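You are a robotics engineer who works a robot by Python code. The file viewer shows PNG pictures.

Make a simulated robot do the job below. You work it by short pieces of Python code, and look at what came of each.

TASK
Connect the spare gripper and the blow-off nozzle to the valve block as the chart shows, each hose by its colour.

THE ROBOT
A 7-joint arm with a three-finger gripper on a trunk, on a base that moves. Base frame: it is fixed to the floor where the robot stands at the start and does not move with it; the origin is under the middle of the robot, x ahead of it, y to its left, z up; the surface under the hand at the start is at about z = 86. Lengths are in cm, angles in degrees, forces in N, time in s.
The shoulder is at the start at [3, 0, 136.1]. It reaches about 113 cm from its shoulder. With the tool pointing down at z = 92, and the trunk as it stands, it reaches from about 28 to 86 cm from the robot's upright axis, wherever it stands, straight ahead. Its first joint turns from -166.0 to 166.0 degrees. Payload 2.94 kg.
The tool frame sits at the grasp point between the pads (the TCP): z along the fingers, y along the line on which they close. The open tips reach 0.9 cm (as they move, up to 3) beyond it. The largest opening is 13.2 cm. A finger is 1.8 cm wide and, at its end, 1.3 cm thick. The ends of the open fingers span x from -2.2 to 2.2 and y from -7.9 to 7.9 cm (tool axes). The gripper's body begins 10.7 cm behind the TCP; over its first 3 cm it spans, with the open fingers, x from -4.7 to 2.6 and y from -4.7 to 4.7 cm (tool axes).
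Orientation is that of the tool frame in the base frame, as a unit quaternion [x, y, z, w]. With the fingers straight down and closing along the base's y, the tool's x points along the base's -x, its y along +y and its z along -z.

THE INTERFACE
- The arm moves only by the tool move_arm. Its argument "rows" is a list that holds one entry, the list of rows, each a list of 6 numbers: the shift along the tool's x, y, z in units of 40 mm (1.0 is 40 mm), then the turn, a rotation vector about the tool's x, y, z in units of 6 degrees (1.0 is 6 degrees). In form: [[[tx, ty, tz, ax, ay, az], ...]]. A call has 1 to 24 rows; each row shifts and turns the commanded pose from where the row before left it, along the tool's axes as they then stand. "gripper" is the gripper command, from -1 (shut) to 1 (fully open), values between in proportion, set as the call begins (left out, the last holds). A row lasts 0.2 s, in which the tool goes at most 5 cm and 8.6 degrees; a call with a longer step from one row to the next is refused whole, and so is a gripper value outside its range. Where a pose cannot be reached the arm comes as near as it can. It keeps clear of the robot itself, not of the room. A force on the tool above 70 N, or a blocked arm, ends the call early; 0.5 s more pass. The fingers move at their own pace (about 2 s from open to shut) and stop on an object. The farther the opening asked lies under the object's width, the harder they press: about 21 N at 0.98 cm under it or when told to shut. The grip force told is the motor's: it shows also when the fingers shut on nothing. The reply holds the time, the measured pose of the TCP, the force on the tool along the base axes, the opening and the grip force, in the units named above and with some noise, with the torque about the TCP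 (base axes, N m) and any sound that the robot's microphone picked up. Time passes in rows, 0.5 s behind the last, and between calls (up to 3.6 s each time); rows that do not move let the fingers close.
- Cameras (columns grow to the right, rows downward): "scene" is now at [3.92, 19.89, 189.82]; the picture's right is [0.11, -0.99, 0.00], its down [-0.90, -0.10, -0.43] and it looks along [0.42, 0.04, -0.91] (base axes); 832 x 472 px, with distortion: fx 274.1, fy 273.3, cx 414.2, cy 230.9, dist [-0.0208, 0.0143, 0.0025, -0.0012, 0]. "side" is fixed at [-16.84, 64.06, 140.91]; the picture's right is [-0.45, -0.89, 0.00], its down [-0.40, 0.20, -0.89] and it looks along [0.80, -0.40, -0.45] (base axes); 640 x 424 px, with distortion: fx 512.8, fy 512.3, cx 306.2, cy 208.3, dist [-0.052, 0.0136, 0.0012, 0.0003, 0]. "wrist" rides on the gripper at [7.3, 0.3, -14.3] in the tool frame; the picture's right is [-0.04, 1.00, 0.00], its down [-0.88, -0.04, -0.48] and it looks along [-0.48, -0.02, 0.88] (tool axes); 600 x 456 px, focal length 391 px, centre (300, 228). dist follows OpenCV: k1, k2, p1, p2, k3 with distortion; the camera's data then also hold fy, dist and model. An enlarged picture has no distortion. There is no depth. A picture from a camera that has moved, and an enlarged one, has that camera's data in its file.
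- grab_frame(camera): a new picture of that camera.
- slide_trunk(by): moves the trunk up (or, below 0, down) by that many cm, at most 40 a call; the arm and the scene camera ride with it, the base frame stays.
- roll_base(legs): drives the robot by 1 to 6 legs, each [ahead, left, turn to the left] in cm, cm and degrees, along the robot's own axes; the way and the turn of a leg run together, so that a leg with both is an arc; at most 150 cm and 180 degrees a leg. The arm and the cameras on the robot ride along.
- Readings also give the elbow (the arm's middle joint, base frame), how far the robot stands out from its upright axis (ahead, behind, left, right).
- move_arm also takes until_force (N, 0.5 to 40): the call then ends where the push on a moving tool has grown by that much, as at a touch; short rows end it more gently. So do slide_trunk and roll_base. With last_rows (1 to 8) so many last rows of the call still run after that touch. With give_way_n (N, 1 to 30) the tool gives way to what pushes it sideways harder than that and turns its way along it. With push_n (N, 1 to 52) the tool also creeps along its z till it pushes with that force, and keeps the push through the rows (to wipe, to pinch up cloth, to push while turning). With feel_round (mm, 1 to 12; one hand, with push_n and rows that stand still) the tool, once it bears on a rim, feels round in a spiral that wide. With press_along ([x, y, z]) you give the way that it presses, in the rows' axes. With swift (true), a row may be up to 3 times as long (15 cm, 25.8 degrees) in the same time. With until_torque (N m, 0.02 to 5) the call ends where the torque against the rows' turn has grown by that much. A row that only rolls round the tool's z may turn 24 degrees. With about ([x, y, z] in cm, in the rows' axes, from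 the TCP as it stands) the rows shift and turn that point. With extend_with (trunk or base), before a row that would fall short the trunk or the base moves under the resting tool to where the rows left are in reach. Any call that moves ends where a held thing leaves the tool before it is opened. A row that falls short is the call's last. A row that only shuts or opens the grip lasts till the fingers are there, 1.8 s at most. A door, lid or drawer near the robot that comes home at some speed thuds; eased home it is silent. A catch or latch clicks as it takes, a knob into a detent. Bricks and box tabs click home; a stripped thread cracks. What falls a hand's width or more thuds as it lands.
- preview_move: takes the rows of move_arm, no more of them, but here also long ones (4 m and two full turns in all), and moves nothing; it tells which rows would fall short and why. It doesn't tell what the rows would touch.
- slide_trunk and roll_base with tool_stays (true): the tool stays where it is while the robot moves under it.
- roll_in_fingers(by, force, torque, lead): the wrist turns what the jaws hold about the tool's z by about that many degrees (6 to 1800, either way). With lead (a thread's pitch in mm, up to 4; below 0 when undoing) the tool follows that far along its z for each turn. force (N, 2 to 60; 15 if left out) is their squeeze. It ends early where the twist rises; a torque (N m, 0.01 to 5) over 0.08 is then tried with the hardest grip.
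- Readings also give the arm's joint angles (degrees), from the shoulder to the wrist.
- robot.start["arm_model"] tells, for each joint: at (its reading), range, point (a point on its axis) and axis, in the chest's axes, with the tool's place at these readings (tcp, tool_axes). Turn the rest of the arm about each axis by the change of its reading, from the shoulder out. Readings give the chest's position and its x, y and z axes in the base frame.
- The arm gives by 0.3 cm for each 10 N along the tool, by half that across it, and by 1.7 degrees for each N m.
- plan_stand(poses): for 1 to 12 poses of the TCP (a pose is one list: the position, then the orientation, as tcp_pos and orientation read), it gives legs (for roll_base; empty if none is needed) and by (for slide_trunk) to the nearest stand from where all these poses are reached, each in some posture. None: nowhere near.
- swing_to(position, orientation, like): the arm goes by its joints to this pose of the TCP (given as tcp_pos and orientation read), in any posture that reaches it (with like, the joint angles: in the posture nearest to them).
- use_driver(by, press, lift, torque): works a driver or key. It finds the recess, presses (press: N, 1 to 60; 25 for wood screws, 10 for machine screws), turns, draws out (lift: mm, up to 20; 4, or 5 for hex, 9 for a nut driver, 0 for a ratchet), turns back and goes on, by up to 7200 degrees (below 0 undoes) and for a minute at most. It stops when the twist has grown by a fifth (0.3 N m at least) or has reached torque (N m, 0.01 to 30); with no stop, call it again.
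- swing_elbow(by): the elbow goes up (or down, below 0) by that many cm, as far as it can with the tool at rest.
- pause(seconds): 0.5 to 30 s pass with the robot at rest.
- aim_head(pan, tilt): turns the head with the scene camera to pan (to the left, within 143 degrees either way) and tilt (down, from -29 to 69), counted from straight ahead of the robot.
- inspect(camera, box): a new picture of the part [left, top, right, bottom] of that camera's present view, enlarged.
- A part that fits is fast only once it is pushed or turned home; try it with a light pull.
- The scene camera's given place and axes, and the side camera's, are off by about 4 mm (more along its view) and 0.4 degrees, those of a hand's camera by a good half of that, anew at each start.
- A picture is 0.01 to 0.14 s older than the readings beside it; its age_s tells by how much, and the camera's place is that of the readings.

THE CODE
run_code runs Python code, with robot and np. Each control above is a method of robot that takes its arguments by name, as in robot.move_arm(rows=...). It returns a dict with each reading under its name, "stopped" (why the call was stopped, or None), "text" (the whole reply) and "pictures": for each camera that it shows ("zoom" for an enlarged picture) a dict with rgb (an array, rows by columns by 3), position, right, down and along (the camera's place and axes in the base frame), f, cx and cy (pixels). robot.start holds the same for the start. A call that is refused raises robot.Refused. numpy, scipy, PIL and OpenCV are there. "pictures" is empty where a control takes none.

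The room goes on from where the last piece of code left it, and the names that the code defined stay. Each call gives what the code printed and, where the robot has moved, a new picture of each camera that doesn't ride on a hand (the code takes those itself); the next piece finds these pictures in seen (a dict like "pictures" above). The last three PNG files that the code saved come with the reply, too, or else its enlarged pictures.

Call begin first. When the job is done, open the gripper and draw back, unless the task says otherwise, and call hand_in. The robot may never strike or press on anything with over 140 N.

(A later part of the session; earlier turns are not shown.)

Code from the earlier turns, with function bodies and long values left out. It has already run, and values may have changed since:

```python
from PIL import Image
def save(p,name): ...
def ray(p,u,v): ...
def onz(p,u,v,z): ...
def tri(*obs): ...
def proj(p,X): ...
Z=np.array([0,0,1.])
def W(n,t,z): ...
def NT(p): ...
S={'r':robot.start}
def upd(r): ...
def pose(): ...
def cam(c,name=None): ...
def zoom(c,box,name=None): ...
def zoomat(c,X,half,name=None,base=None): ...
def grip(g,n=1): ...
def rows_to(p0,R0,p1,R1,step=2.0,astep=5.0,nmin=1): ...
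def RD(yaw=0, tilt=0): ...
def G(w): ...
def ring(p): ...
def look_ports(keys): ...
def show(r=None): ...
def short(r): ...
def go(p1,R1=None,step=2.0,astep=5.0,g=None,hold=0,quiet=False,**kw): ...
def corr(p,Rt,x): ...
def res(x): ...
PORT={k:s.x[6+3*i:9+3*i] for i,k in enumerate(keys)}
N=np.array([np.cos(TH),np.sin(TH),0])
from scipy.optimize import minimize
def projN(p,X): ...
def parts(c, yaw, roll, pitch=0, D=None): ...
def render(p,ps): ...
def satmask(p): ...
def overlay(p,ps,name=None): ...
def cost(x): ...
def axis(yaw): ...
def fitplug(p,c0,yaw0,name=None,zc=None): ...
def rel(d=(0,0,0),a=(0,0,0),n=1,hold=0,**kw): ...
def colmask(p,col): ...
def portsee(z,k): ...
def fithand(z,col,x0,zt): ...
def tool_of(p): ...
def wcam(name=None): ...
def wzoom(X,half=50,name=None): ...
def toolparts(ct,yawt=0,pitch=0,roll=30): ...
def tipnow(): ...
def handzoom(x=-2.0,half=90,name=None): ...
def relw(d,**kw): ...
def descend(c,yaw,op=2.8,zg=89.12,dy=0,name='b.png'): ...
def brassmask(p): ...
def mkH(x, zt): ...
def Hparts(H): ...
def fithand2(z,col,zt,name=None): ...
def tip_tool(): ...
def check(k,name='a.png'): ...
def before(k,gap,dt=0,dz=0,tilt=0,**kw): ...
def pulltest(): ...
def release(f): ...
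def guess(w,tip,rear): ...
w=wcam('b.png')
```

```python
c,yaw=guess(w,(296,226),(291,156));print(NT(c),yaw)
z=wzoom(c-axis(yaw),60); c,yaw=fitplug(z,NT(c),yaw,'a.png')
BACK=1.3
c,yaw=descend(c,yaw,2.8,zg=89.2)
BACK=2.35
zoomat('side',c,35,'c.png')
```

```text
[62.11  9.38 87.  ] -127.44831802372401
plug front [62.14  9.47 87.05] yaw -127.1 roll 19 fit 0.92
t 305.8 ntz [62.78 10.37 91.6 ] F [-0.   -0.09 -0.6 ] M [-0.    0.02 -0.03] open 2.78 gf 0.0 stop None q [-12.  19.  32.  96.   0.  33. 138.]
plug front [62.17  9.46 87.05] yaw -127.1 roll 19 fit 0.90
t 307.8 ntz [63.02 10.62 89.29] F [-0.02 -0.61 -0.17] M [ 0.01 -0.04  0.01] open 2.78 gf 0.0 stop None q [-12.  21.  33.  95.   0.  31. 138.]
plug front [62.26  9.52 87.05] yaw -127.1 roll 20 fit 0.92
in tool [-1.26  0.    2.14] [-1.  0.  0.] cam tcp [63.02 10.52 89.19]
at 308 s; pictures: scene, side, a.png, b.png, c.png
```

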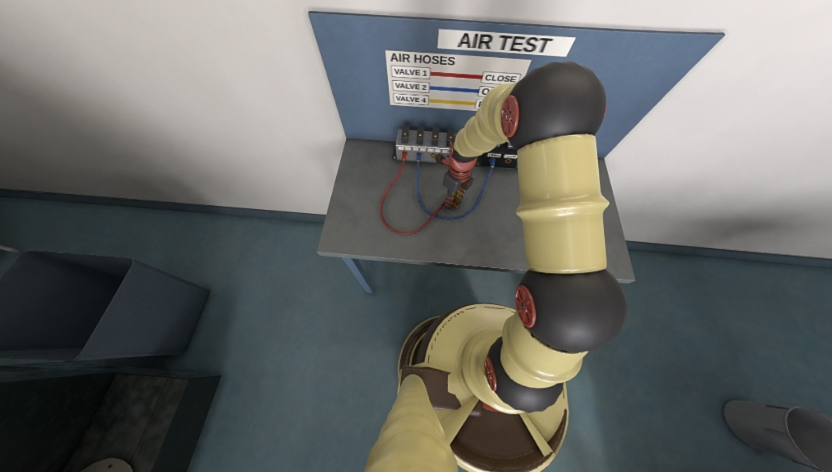

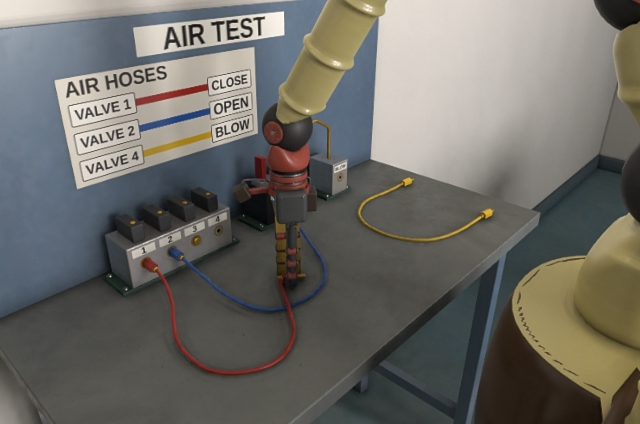

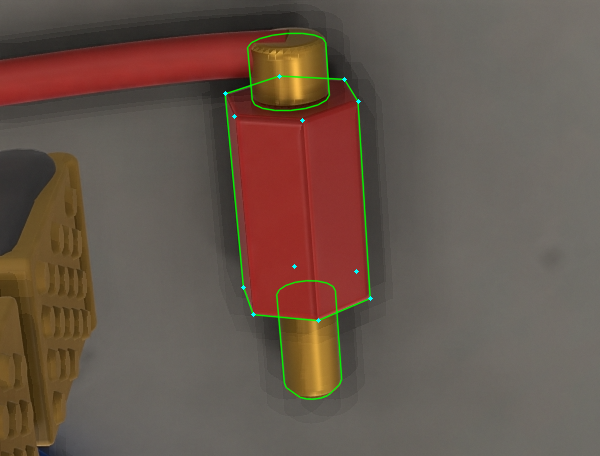

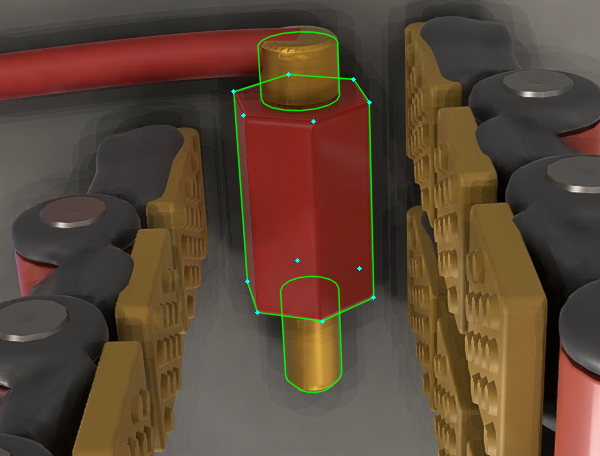

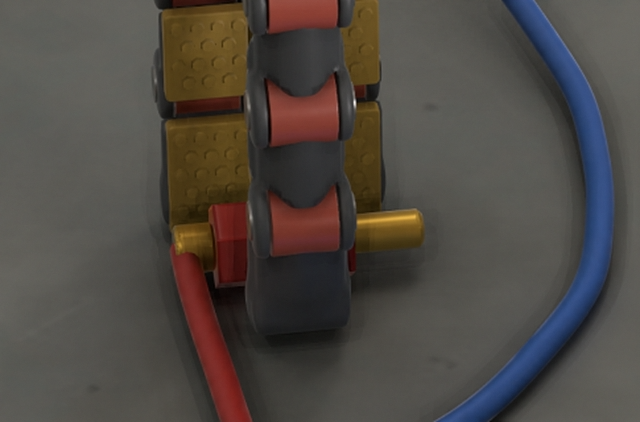

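```python
grip(-1,4);show()
z0=pose()[0][2]
go(pose()[0]+Z*1.0,step=0.5,quiet=True)
go(W(67,9,90.3),RD(-45),step=0.5,astep=4)
go(W(67,9,z0-0.05),RD(-45),step=0.25,until_force=3,hold=1)
grip(G(2.9),4);show()
wcam();p,R=S['ct'];c=p+R@np.array([-1.3,0,2.1])
z=wzoom(c-axis(-45),85); c,yaw=fitplug(z,NT(c),-45,'a.png');print(R.T@(c-p))
```

```text
t 309.4 ntz [63.03 10.6  89.33] F [0.29 0.07 0.03] M [ 0.01 -0.01 -0.01] open 1.84 gf 21.0 stop None q [-12.  21.  33.  95.   0.  30. 138.]
t 314.6 ntz [67.08  8.99 90.15] F [ 0.27 -0.42  0.  ] M [-0.01 -0.04 -0.01] open 1.84 gf 21.2 stop None q [-10.  25.  30.  90.  -0.  35.  54.]
t 315.8 ntz [66.96  8.94 89.39] F [-0.26 -0.12 -1.  ] M [-0.01  0.    0.  ] open 1.84 gf 20.8 stop None q [-10.  25.  31.  89.  -0.  34.  54.]
t 317.4 ntz [67.11  9.11 89.37] F [ 0.12  0.13 -0.09] M [-0.    0.02  0.02] open 2.92 gf 0.0 stop None q [-10.  25.  31.  90.  -0.  34.  54.]
plug front [67.97  8.2  87.04] yaw -44.7 roll 15 fit 0.98
[-1.22 -0.03  2.21]
at 317 s; pictures: scene, side, a.png
```

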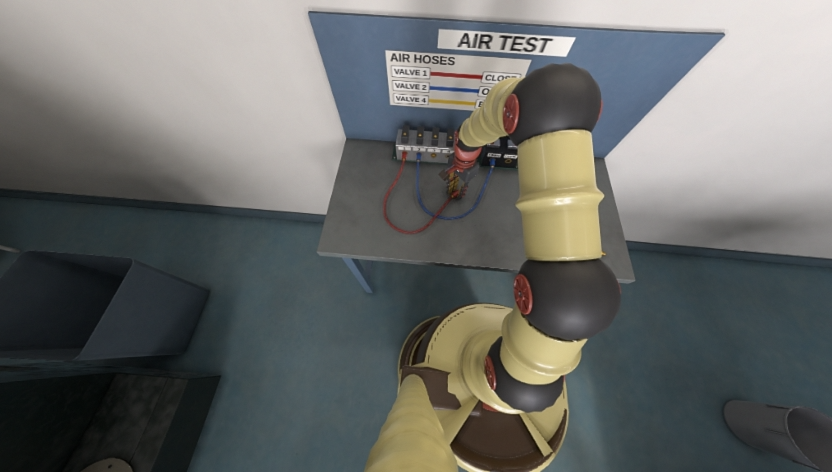

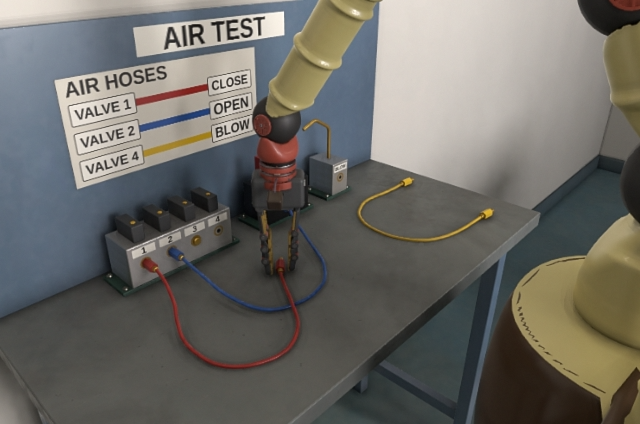

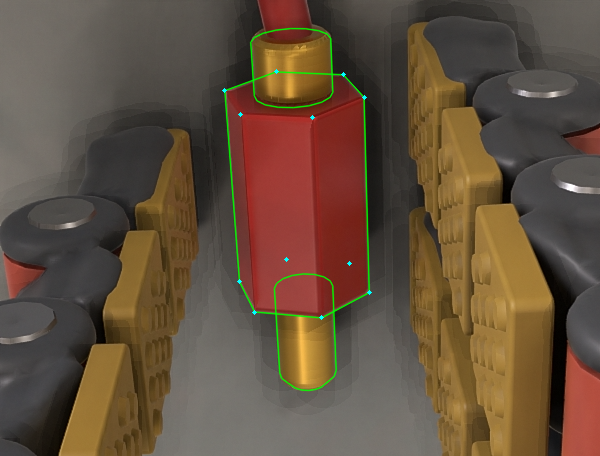

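```python
rel((1.13,0,0.12),n=2,hold=2)
z=wzoom(c-axis(yaw),85); c,yaw=fitplug(z,NT(c),yaw);p,R=S['ct'];ct=R.T@(c-p);print(ct)
if abs(ct[0]+2.35)>0.08: rel((ct[0]+2.35,0,0),hold=2)
wcam();z0=(pose()[0][2]+S['ct'][0][2])/2
grip(-1,4);show()
z=handzoom(-1.5,85); zt=(2*z0+pose()[0][2]+S['ct'][0][2])/4-87.07; print(zt)
H=fithand2(z,'red',zt,'a.png')
go(pose()[0]+Z*7,step=1)
go(W(69,-9,96.5),RD(-30),step=1,astep=4)
go(W(73,-10,95),RD(0),step=1,astep=4)
before('close',2.0,step=0.8,astep=4,hold=3)
z=handzoom(-1.5,85);H=fithand2(z,'red',zt,'b.png')
before('close',0.45,dz=0.2,step=0.4,hold=3); check('close','c.png')
```

```text
t 318.3 ntz [66.38  9.78 89.25] F [-0.13  0.43  0.19] M [-0.01  0.04  0.  ] open 2.92 gf 0.1 stop None q [-11.  24.  31.  91.  -0.  34.  55.]
plug front [67.95  8.21 87.04] yaw -44.6 roll 15 fit 0.98
[-2.29  0.03  2.17]
t 319.9 ntz [66.38  9.82 89.25] F [-0.05 -0.12 -0.08] M [0.01 0.02 0.02] open 1.79 gf 21.2 stop None q [-11.  24.  31.  91.   0.  34.  54.]
2.130070257195939
{'c': array([-2.3 , -0.01,  2.09]), 'yaw': np.float64(-0.4297052515391532), 'roll': np.float64(21.18329274601595), 'pitch': np.float64(1.3365129448345758)}
t 321.7 ntz [66.31  9.83 96.23] F [-0.74  0.91  0.3 ] M [-0.01  0.    0.04] open 1.79 gf 21.2 stop None q [-11.  18.  28.  92.   0.  41.  54.]
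t 326.9 ntz [69.08 -8.83 96.58] F [-0.15  0.16  0.8 ] M [ 0.02 -0.01  0.02] open 1.79 gf 20.9 stop None q [ 7. 21. 27. 88. -0. 44. 22.]
t 329.0 ntz [72.93 -9.97 94.85] F [-0.42  0.9  -0.5 ] M [ 0.03  0.03 -0.01] open 1.79 gf 21.0 stop None q [ 8. 27. 26. 81.  0. 46. -9.]
t 330.4 ntz [75.13 -9.72 93.17] F [-0.19  0.08 -0.4 ] M [0.02 0.02 0.01] open 1.79 gf 20.7 stop None q [ 8. 31. 25. 78.  0. 46. -9.]
{'c': array([-2.29, -0.02,  2.06]), 'yaw': np.float64(-0.7954175151267961), 'roll': np.float64(23.46869874792197), 'pitch': np.float64(2.3714705016512765)}
t 331.9 ntz [76.73 -9.98 93.47] F [ 0.    0.21 -0.52] M [-0.02  0.03  0.  ] open 1.79 gf 20.8 stop None q [  8.  33.  24.  75.   0.  48. -10.]
tip - port [-0.39 -0.21  0.23]
at 332 s; pictures: scene, side, a.png, b.png, c.png
```

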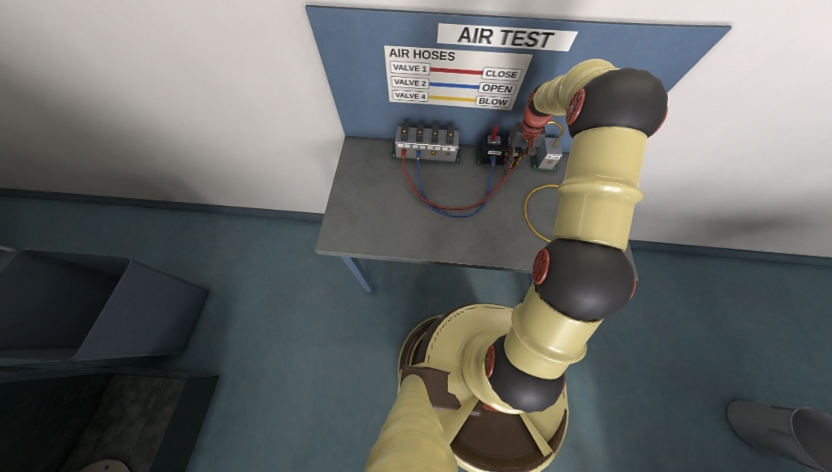

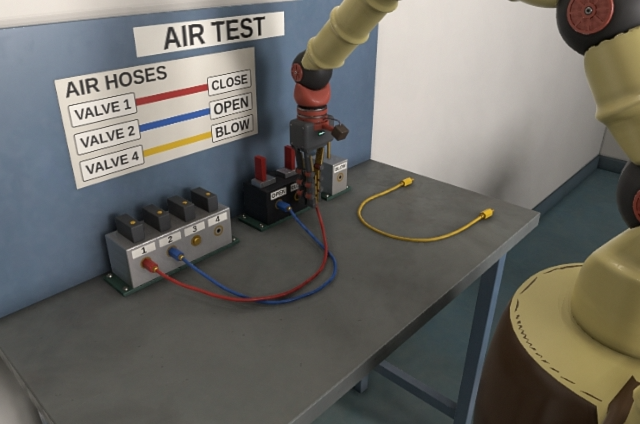

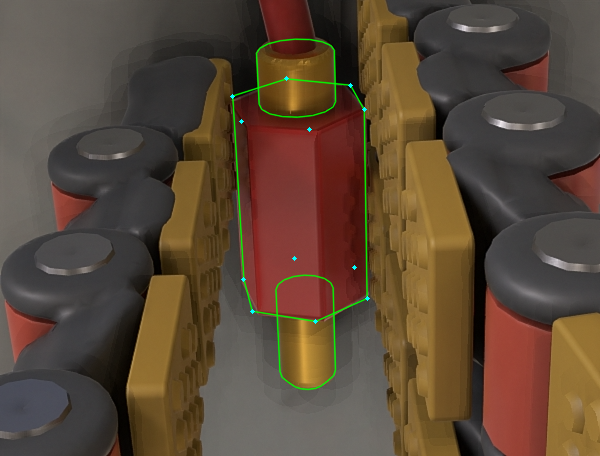

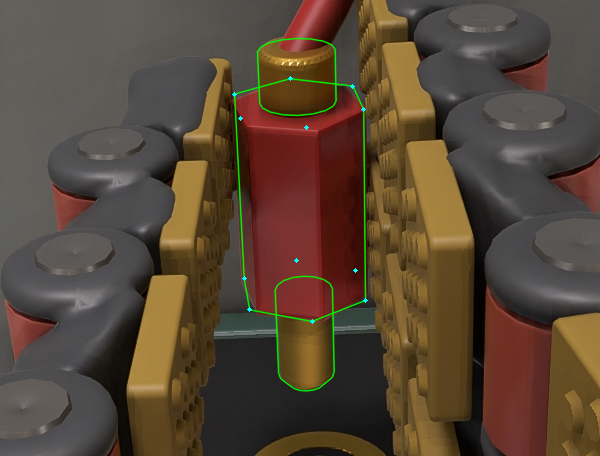

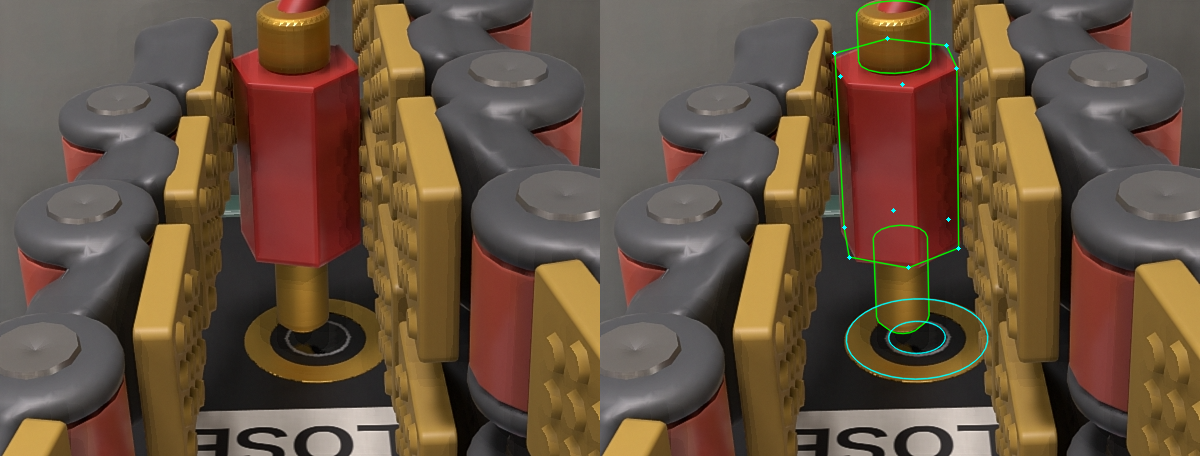

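```python
relw((0.1,0.22,-0.07),hold=2); check('close','a.png')
relw((1.5,0,0.05),n=15,until_force=7); check('close','b.png')
```

```text
t 332.6 ntz [76.59 -9.81 93.37] F [-0.34 -0.07  0.13] M [0.02 0.   0.03] open 1.79 gf 21.1 stop None q [ 7. 33. 24. 75.  0. 48. -9.]
tip - port [-0.39  0.04 -0.03]
t 336.2 ntz [77.97 -9.71 93.25] F [-2.02 -0.86 -0.2 ] M [ 0.01  0.07 -0.05] open 1.79 gf 21.4 stop stopped in row 15: the force on the tool changed by as much as was asked; the commanded pose now lies on the row's line, as far along as the tool got q [ 7. 35. 23. 72.  0. 50. -9.]
   !! stopped in row 15 : the force on the tool changed by as much as was asked; the commanded pose now lies on the row's line, as far along as the tool got
tip - port [0.81 0.09 0.18]
at 336 s; pictures: scene, side, a.png, b.png
```

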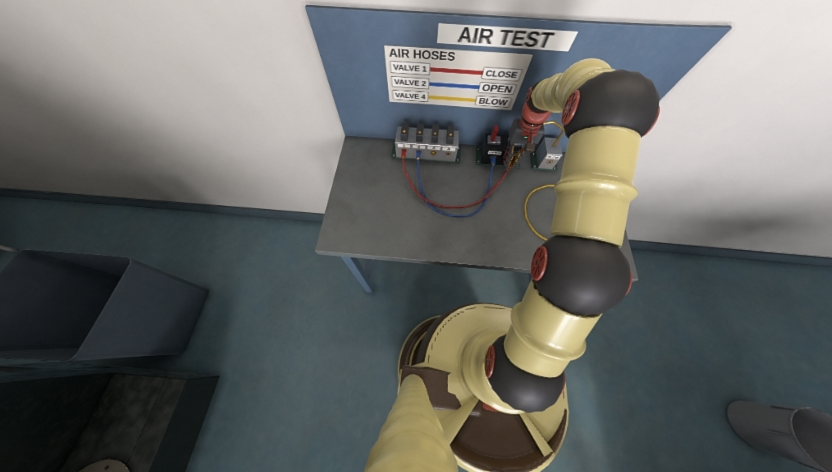

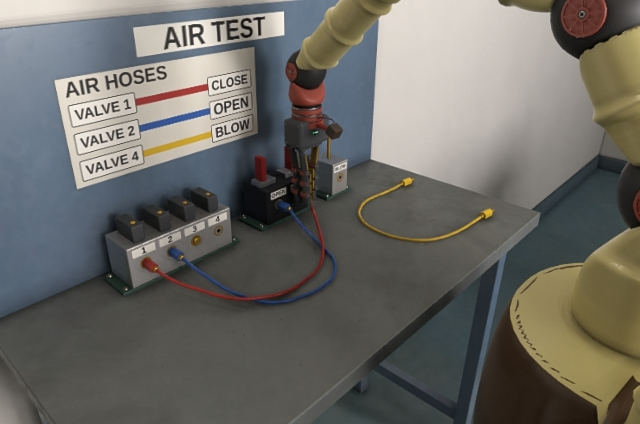

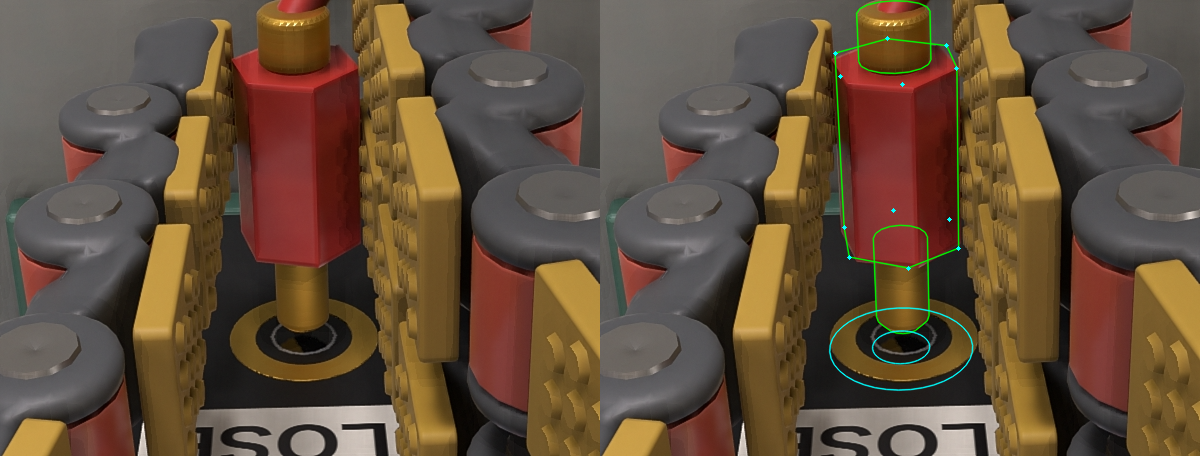

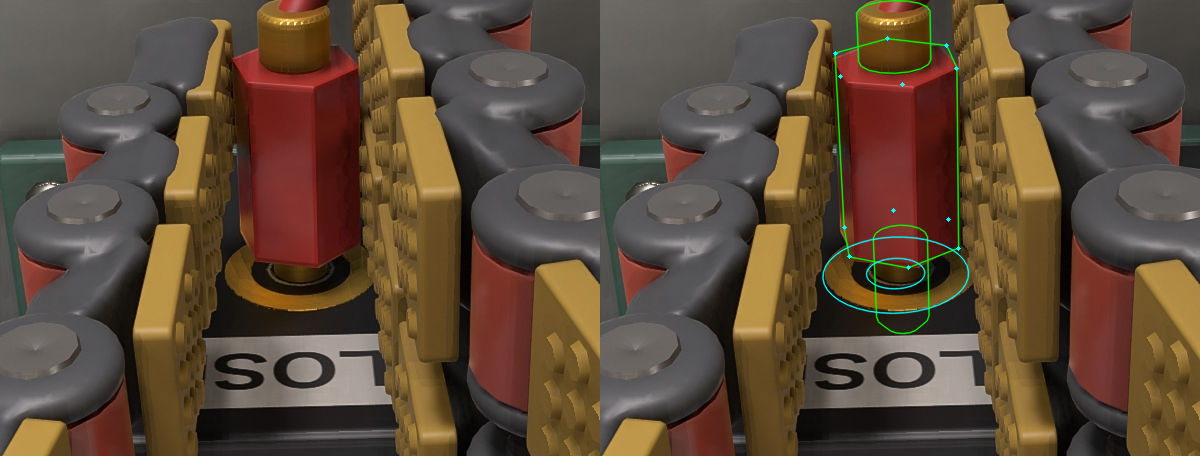

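```python
r=relw((1.35,0,0.3),n=15,until_force=24); check('close','b.png')
if 'heard' in r:
    f=pulltest(); check('close','a.png')
```

```text
t 339.4 ntz [78.45 -9.65 93.33] F [-17.58   0.22   0.4 ] M [-0.02  0.41  0.01] open 1.79 gf 21.8 stop None q [ 7. 37. 22. 70. -0. 52. -9.]
   !! heard : snap
tip - port [1.36 0.07 0.09]
t 340.9 ntz [78.45 -9.66 93.19] F [-2.   -0.57  0.12] M [ 0.    0.15 -0.01] open 1.79 gf 21.3 stop None q [ 7. 36. 22. 71.  0. 51. -9.]
t 342.2 ntz [78.41 -9.66 93.17] F [ 5.87  0.63 -1.87] M [-0.01  0.    0.02] open 1.79 gf 20.9 stop None q [ 7. 35. 23. 72.  0. 50. -9.]
tip - port [1.45 0.06 0.18]
at 342 s; pictures: scene, side, b.png, a.png
```

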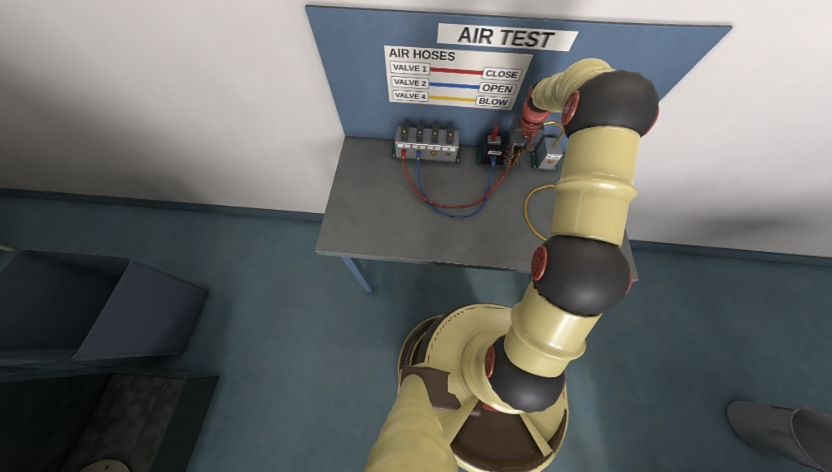

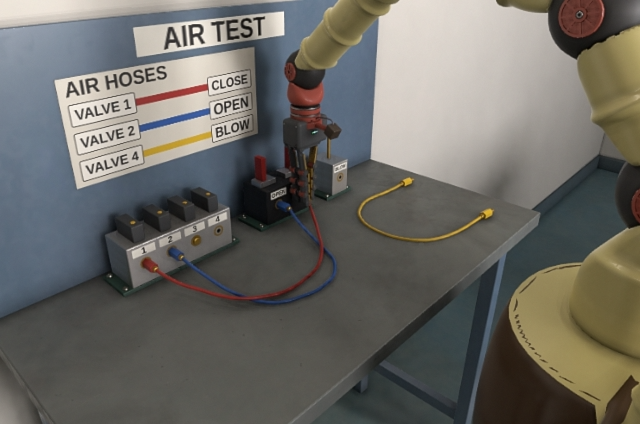

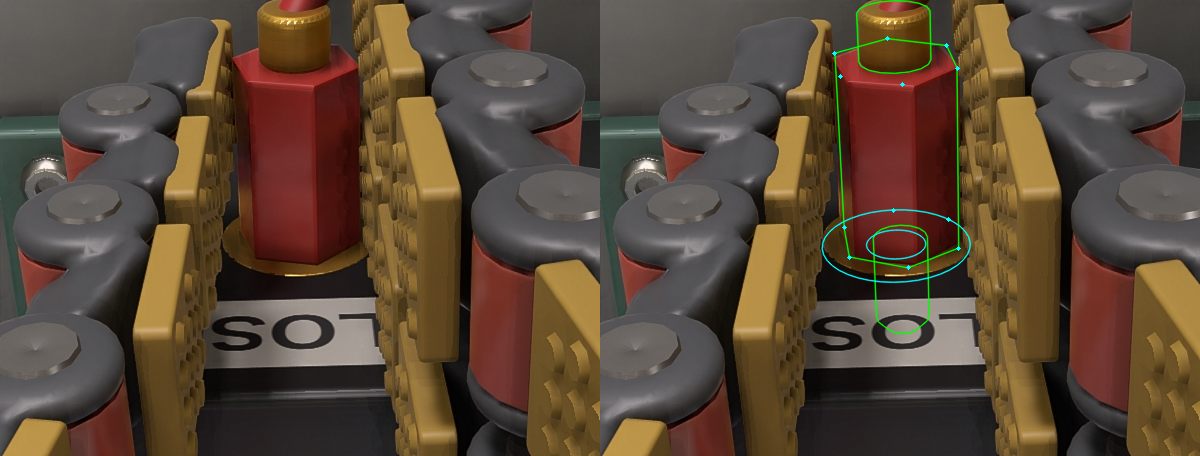

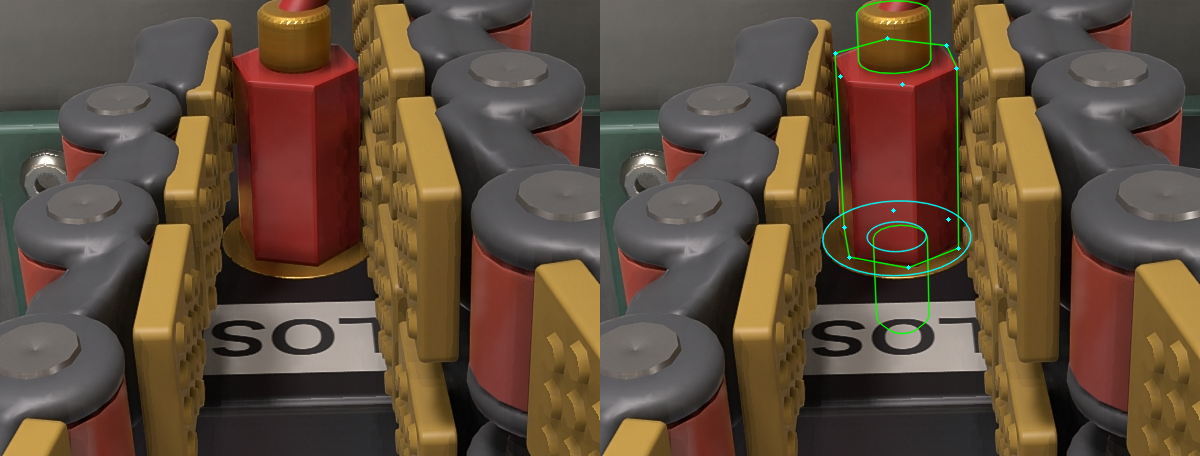

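```python
release(f)
wzoom((PORT['close']+PORT['open'])/2-N*1.5,130,'a.png')
go(W(68,-25,102),RD(-45),g=G(5),step=2.5)
go(W(72.5,-40,97),RD(-90),step=2.5,hold=3); w=wcam('b.png')
```

```text
t 342.9 ntz [78.41 -9.66 93.18] F [2.26 0.67 0.5 ] M [-0.01 -0.07  0.01] open 1.79 gf 20.5 stop None q [ 7. 36. 23. 72.  0. 50. -9.]
t 345.0 ntz [77.3  -9.9  93.36] F [-0.15  0.16 -0.4 ] M [ 0.    0.   -0.04] open 3.38 gf 0.0 stop None q [ 7. 34. 23. 74.  0. 49. -9.]
t 346.5 ntz [75.35 -9.82 99.45] F [-0.31 -0.07  0.19] M [ 0.02  0.05 -0.02] open 3.38 gf 0.0 stop None q [ 8. 28. 22. 78.  0. 53. -8.]
t 349.7 ntz [ 67.77 -24.86 101.83] F [ 0.   0.  -0.5] M [-0.03 -0.02 -0.02] open 5.0 gf 0.1 stop None q [22. 22. 24. 83.  0. 52. 21.]
t 352.4 ntz [ 72.56 -40.13  97.12] F [ 0.4  -0.37 -0.27] M [-0.03 -0.02 -0.01] open 5.0 gf 0.0 stop None q [32. 42. 18. 62. -0. 59. 58.]
at 352 s; pictures: scene, side, a.png, b.png
```

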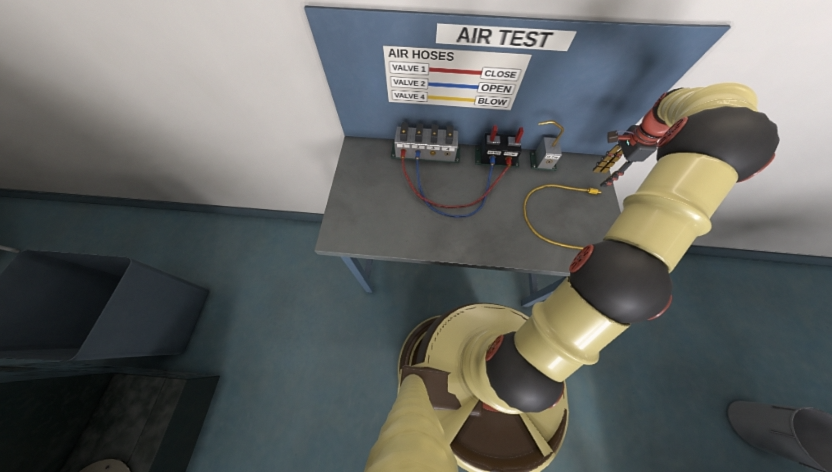

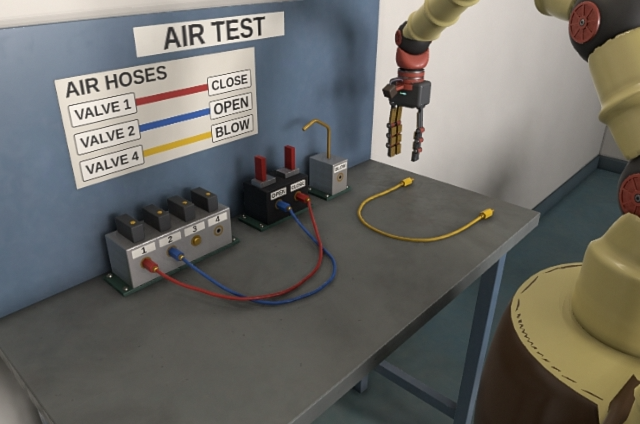

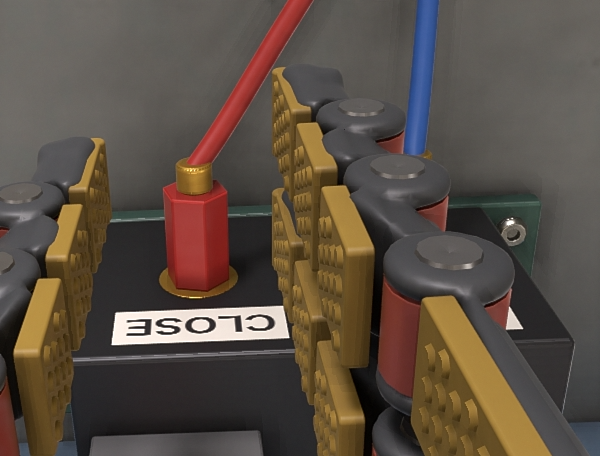

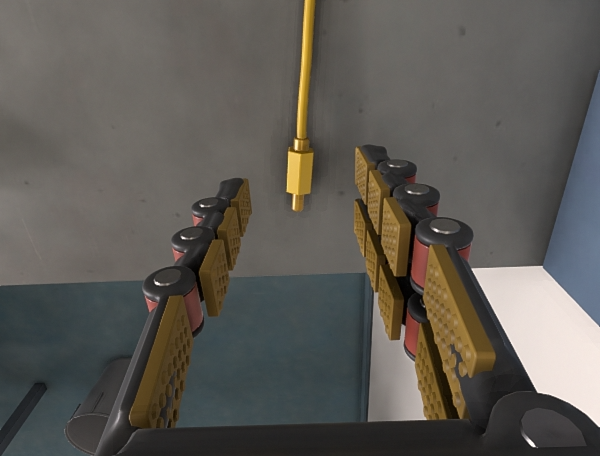

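```python
c,yaw=guess(w,(297,210),(302,140));print(NT(c),yaw)
z=wzoom(c-axis(yaw),60); c,yaw=fitplug(z,NT(c),yaw,'a.png')
c,yaw=descend(c,yaw,3.0,zg=89.2)
```

```text
[ 72.02 -43.19  87.  ] -96.59429026292968
plug front [ 72.03 -43.1   87.07] yaw -96.0 roll 26 fit 0.97
t 354.1 ntz [ 72.17 -40.81  91.63] F [0.52 0.14 0.2 ] M [-0.03  0.01  0.01] open 2.99 gf 0.1 stop None q [32. 44. 19. 62.  0. 54. 63.]
plug front [ 72.15 -42.95  87.07] yaw -96.0 roll 24 fit 0.97
t 356.4 ntz [ 72.26 -40.68  88.96] F [-0.04  0.    0.24] M [ 0.01 -0.03 -0.02] open 2.99 gf 0.0 stop None q [32. 46. 20. 61.  0. 52. 63.]
plug front [ 72.04 -42.99  87.07] yaw -96.0 roll 24 fit 0.99
in tool [-2.28  0.05  2.03] [-1. -0.  0.] cam tcp [ 72.23 -40.72  89.09]
at 356 s; pictures: scene, side, a.png, b.png
```

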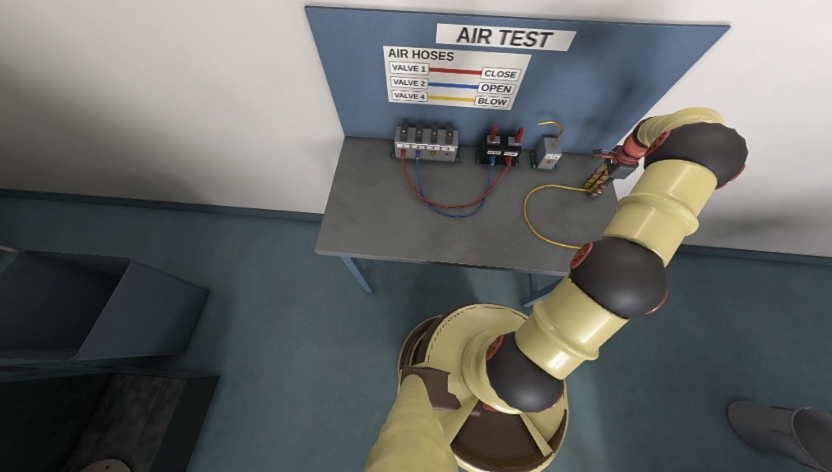

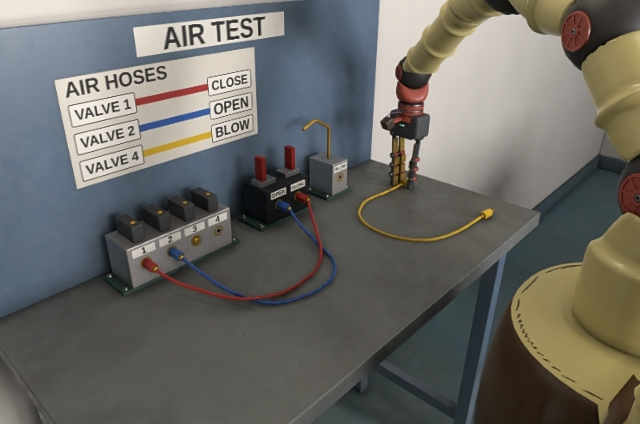

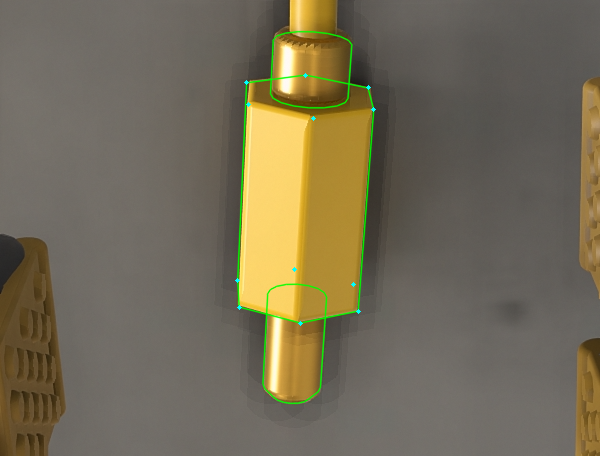

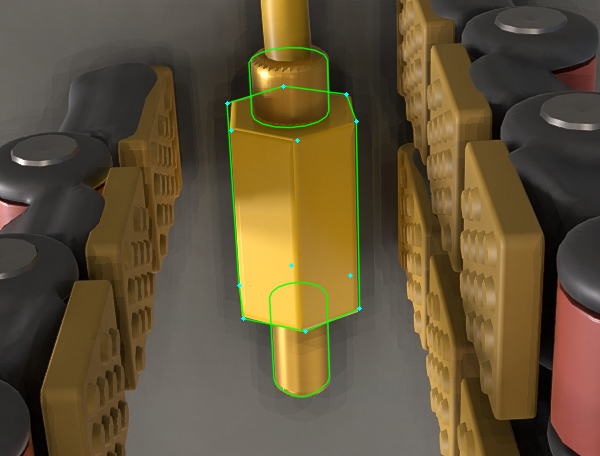

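```python
def fithand3(z,zt,roll,name=None):
    mb=brassmask(z)
    def mk(x): return mkH([x[0],-0.01,-0.07,roll/30,x[1]],zt)
    def cost(x): return np.sum(render(z,Hparts(mk(x)))*(1-2*mb))
    x0=np.array([-2.3,0.1])
    s=minimize(cost,x0,method='Nelder-Mead',options=dict(initial_simplex=np.vstack([x0,x0+np.diag([.15,.4])]),maxfev=150,xatol=2e-3,fatol=1))
    h=mk(s.x); overlay(z,Hparts(h),name); print(h); return h
rel((0.07,0,0),hold=2)
wcam();z0=(pose()[0][2]+S['ct'][0][2])/2
grip(-1,4);show()
z=handzoom(-1.5,85); zt=(2*z0+pose()[0][2]+S['ct'][0][2])/4-87.07; print(zt)
H=fithand3(z,zt,25,'a.png')
ims=[]
for n,t,zz,y in [(73,-40,96,-92),(73,-33,106,-80),(72,-22,112,-60),(71,-10,112,-35)]:
    r=go(W(n,t,zz),RD(y),step=1.0,astep=3,hold=2)
    ims.append(cam('side')['rgb'][60:350,200:560])
Image.fromarray(np.hstack(ims)).save('b.png')
```

```text
t 357.1 ntz [ 72.25 -40.68  88.96] F [-0.24  0.2  -0.12] M [-0.   -0.01 -0.02] open 2.99 gf 0.1 stop None q [32. 46. 20. 61.  0. 52. 63.]
t 358.7 ntz [ 72.28 -40.59  89.06] F [0.08 0.23 0.13] M [-0.02 -0.    0.02] open 1.8 gf 21.1 stop None q [32. 46. 20. 61.  0. 52. 63.]
1.9834624243025871
{'c': array([-2.31, -0.01,  1.89]), 'yaw': -0.7000000000000001, 'roll': 25.0, 'pitch': np.float64(3.2292118072509752)}
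t 360.9 ntz [ 73.05 -39.96  96.12] F [ 0.05 -0.12 -0.13] M [-0.03  0.02  0.01] open 1.82 gf 20.7 stop None q [32. 42. 18. 62.  0. 58. 59.]
t 364.1 ntz [ 72.99 -33.05 105.9 ] F [-0.37  0.34 -0.07] M [-0.02  0.01  0.02] open 1.82 gf 21.3 stop None q [27. 32. 17. 68.  0. 63. 53.]
t 367.3 ntz [ 71.86 -21.81 112.13] F [-0.01  0.04 -0.31] M [ 0.03  0.03 -0.02] open 1.82 gf 20.6 stop None q [18. 22. 18. 75.  0. 65. 40.]
t 371.1 ntz [ 71.08  -9.98 111.85] F [-0.06  0.29 -0.21] M [ 0.03 -0.    0.02] open 1.82 gf 21.0 stop None q [ 8. 16. 20. 82. -0. 62. 26.]
at 371 s; pictures: scene, side, a.png, b.png
```

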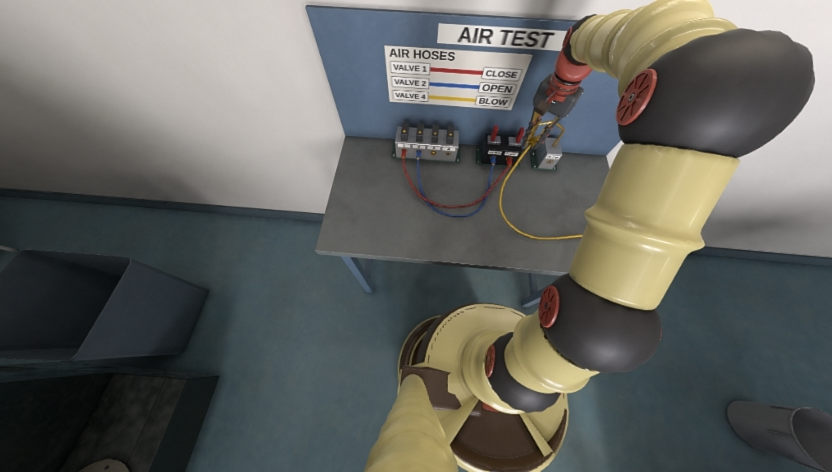

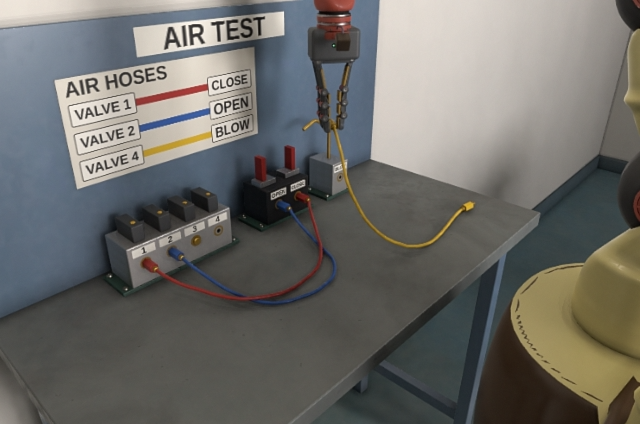

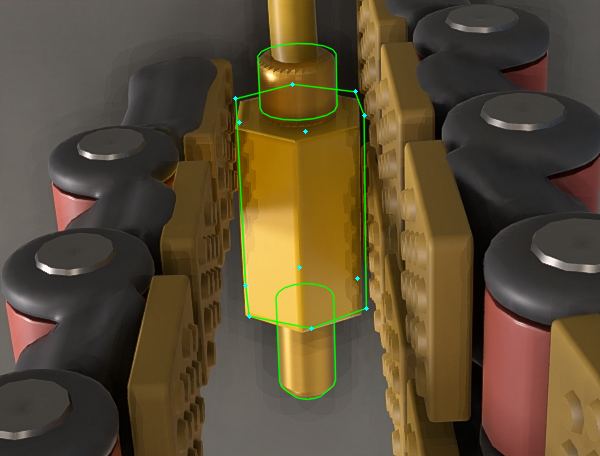

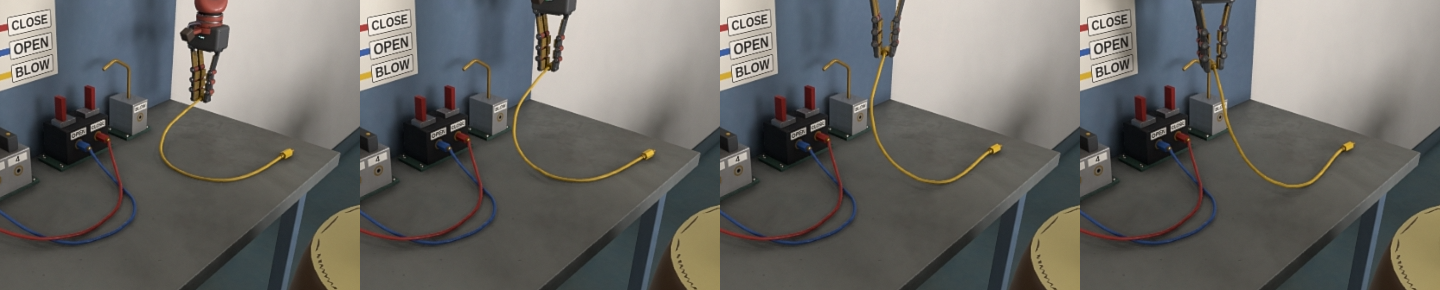

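```python
ims=[]
for n,t,zz,y in [(72,2,110,-15),(73,12,103,0),(74,13,97,0)]:
    r=go(W(n,t,zz),RD(y),step=1.0,astep=3,hold=2)
    ims.append(cam('side')['rgb'][100:350,130:560])
Image.fromarray(np.hstack(ims)).save('a.png')
before('v4',2.0,step=0.7,astep=4,hold=3)
z=handzoom(-1.5,85);H=fithand3(z,zt,30,'b.png')
```

```text
t 374.3 ntz [ 71.97   1.93 109.97] F [ 0.09  0.03 -0.35] M [ 0.02 -0.02  0.02] open 1.82 gf 20.5 stop None q [-3. 17. 21. 82.  0. 60. 17.]
t 377.6 ntz [ 73.02  12.09 102.85] F [ 0.13  0.12 -0.06] M [-0.   -0.03  0.03] open 1.82 gf 21.2 stop None q [-12.  22.  23.  80.  -0.  54.  11.]
t 379.9 ntz [74.08 12.94 97.2 ] F [-0.14  0.16 -0.31] M [-0.01 -0.03  0.  ] open 1.82 gf 20.9 stop None q [-12.  27.  25.  78.   0.  50.  11.]
t 381.9 ntz [74.88 13.02 92.93] F [-0.09 -0.02 -0.37] M [-0.03 -0.03  0.03] open 1.82 gf 20.4 stop None q [-12.  31.  26.  76.   0.  47.  11.]
{'c': array([-2.35, -0.01,  1.92]), 'yaw': -0.7000000000000001, 'roll': 30.0, 'pitch': np.float64(2.182493358850479)}
at 382 s; pictures: scene, side, a.png, b.png
```

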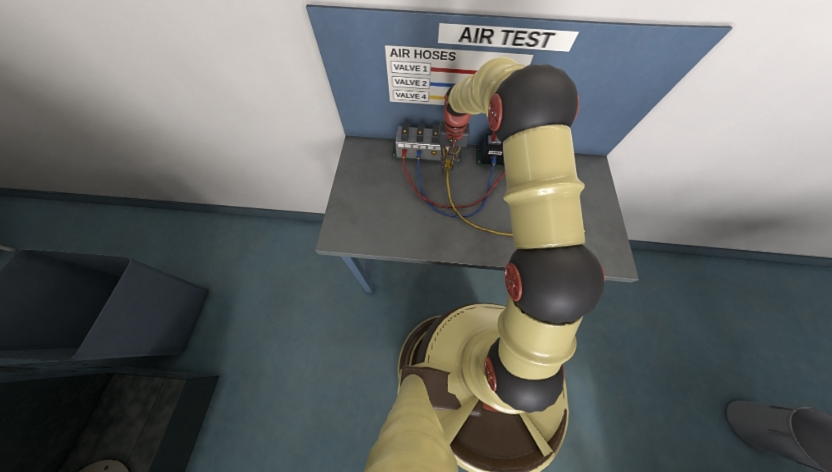

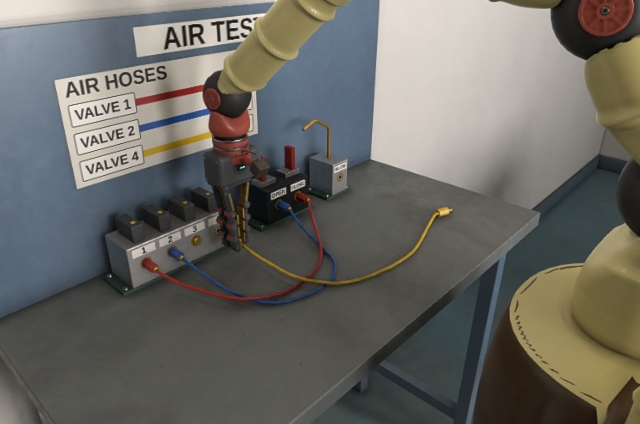

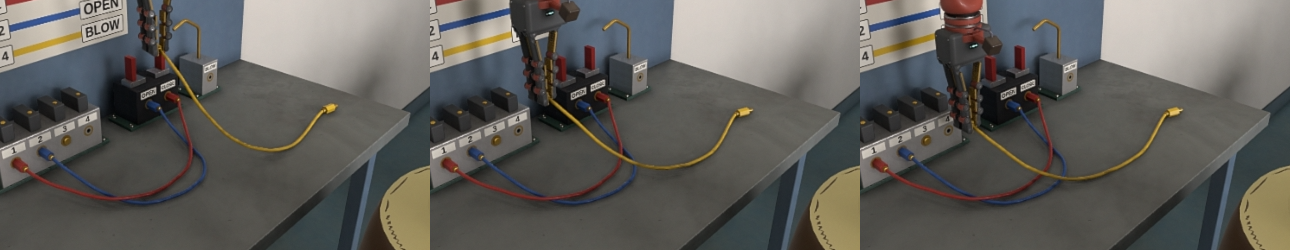

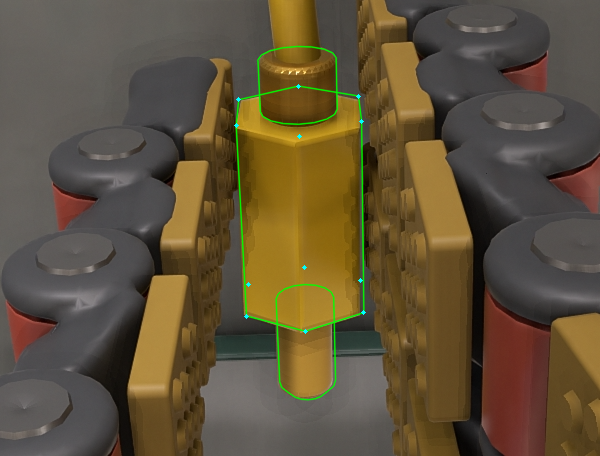

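```python
before('v4',0.45,dz=0.17,step=0.4,hold=3); check('v4','c.png')
```

```text
t 383.6 ntz [76.57 12.84 93.23] F [-0.16 -0.09 -0.35] M [0.05 0.02 0.01] open 1.82 gf 20.8 stop None q [-12.  33.  25.  73.   0.  48.  10.]
tip - port [-0.24  0.02  0.21]
at 384 s; pictures: scene, side, c.png
```

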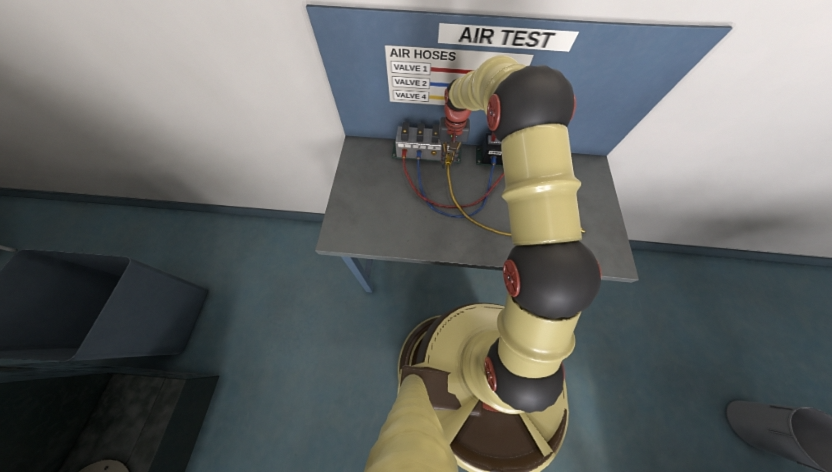

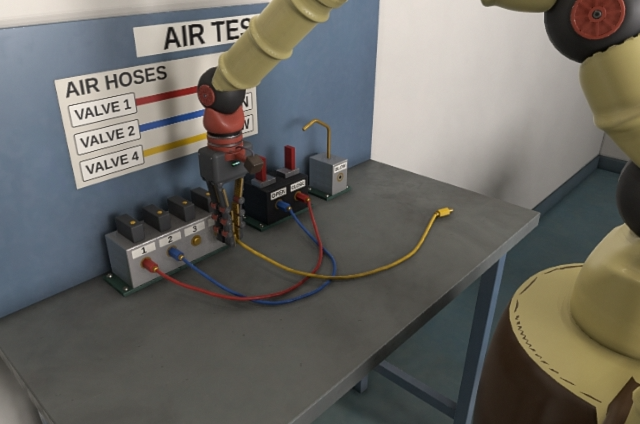

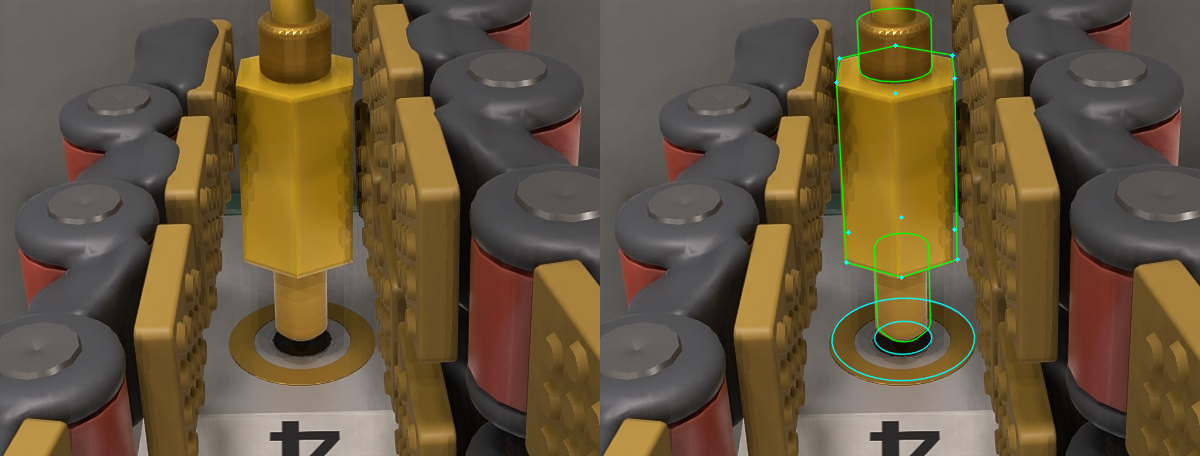

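```python
relw((1.55,0,0.05),n=15,until_force=8); d=check('v4','b.png')
```

```text
t 386.9 ntz [77.85 12.87 93.21] F [-7.51  0.71  1.1 ] M [ 0.02  0.1  -0.02] open 1.82 gf 20.5 stop None q [-12.  35.  24.  71.   0.  50.  10.]
tip - port [0.89 0.1  0.14]
at 387 s; pictures: scene, side, b.png
```

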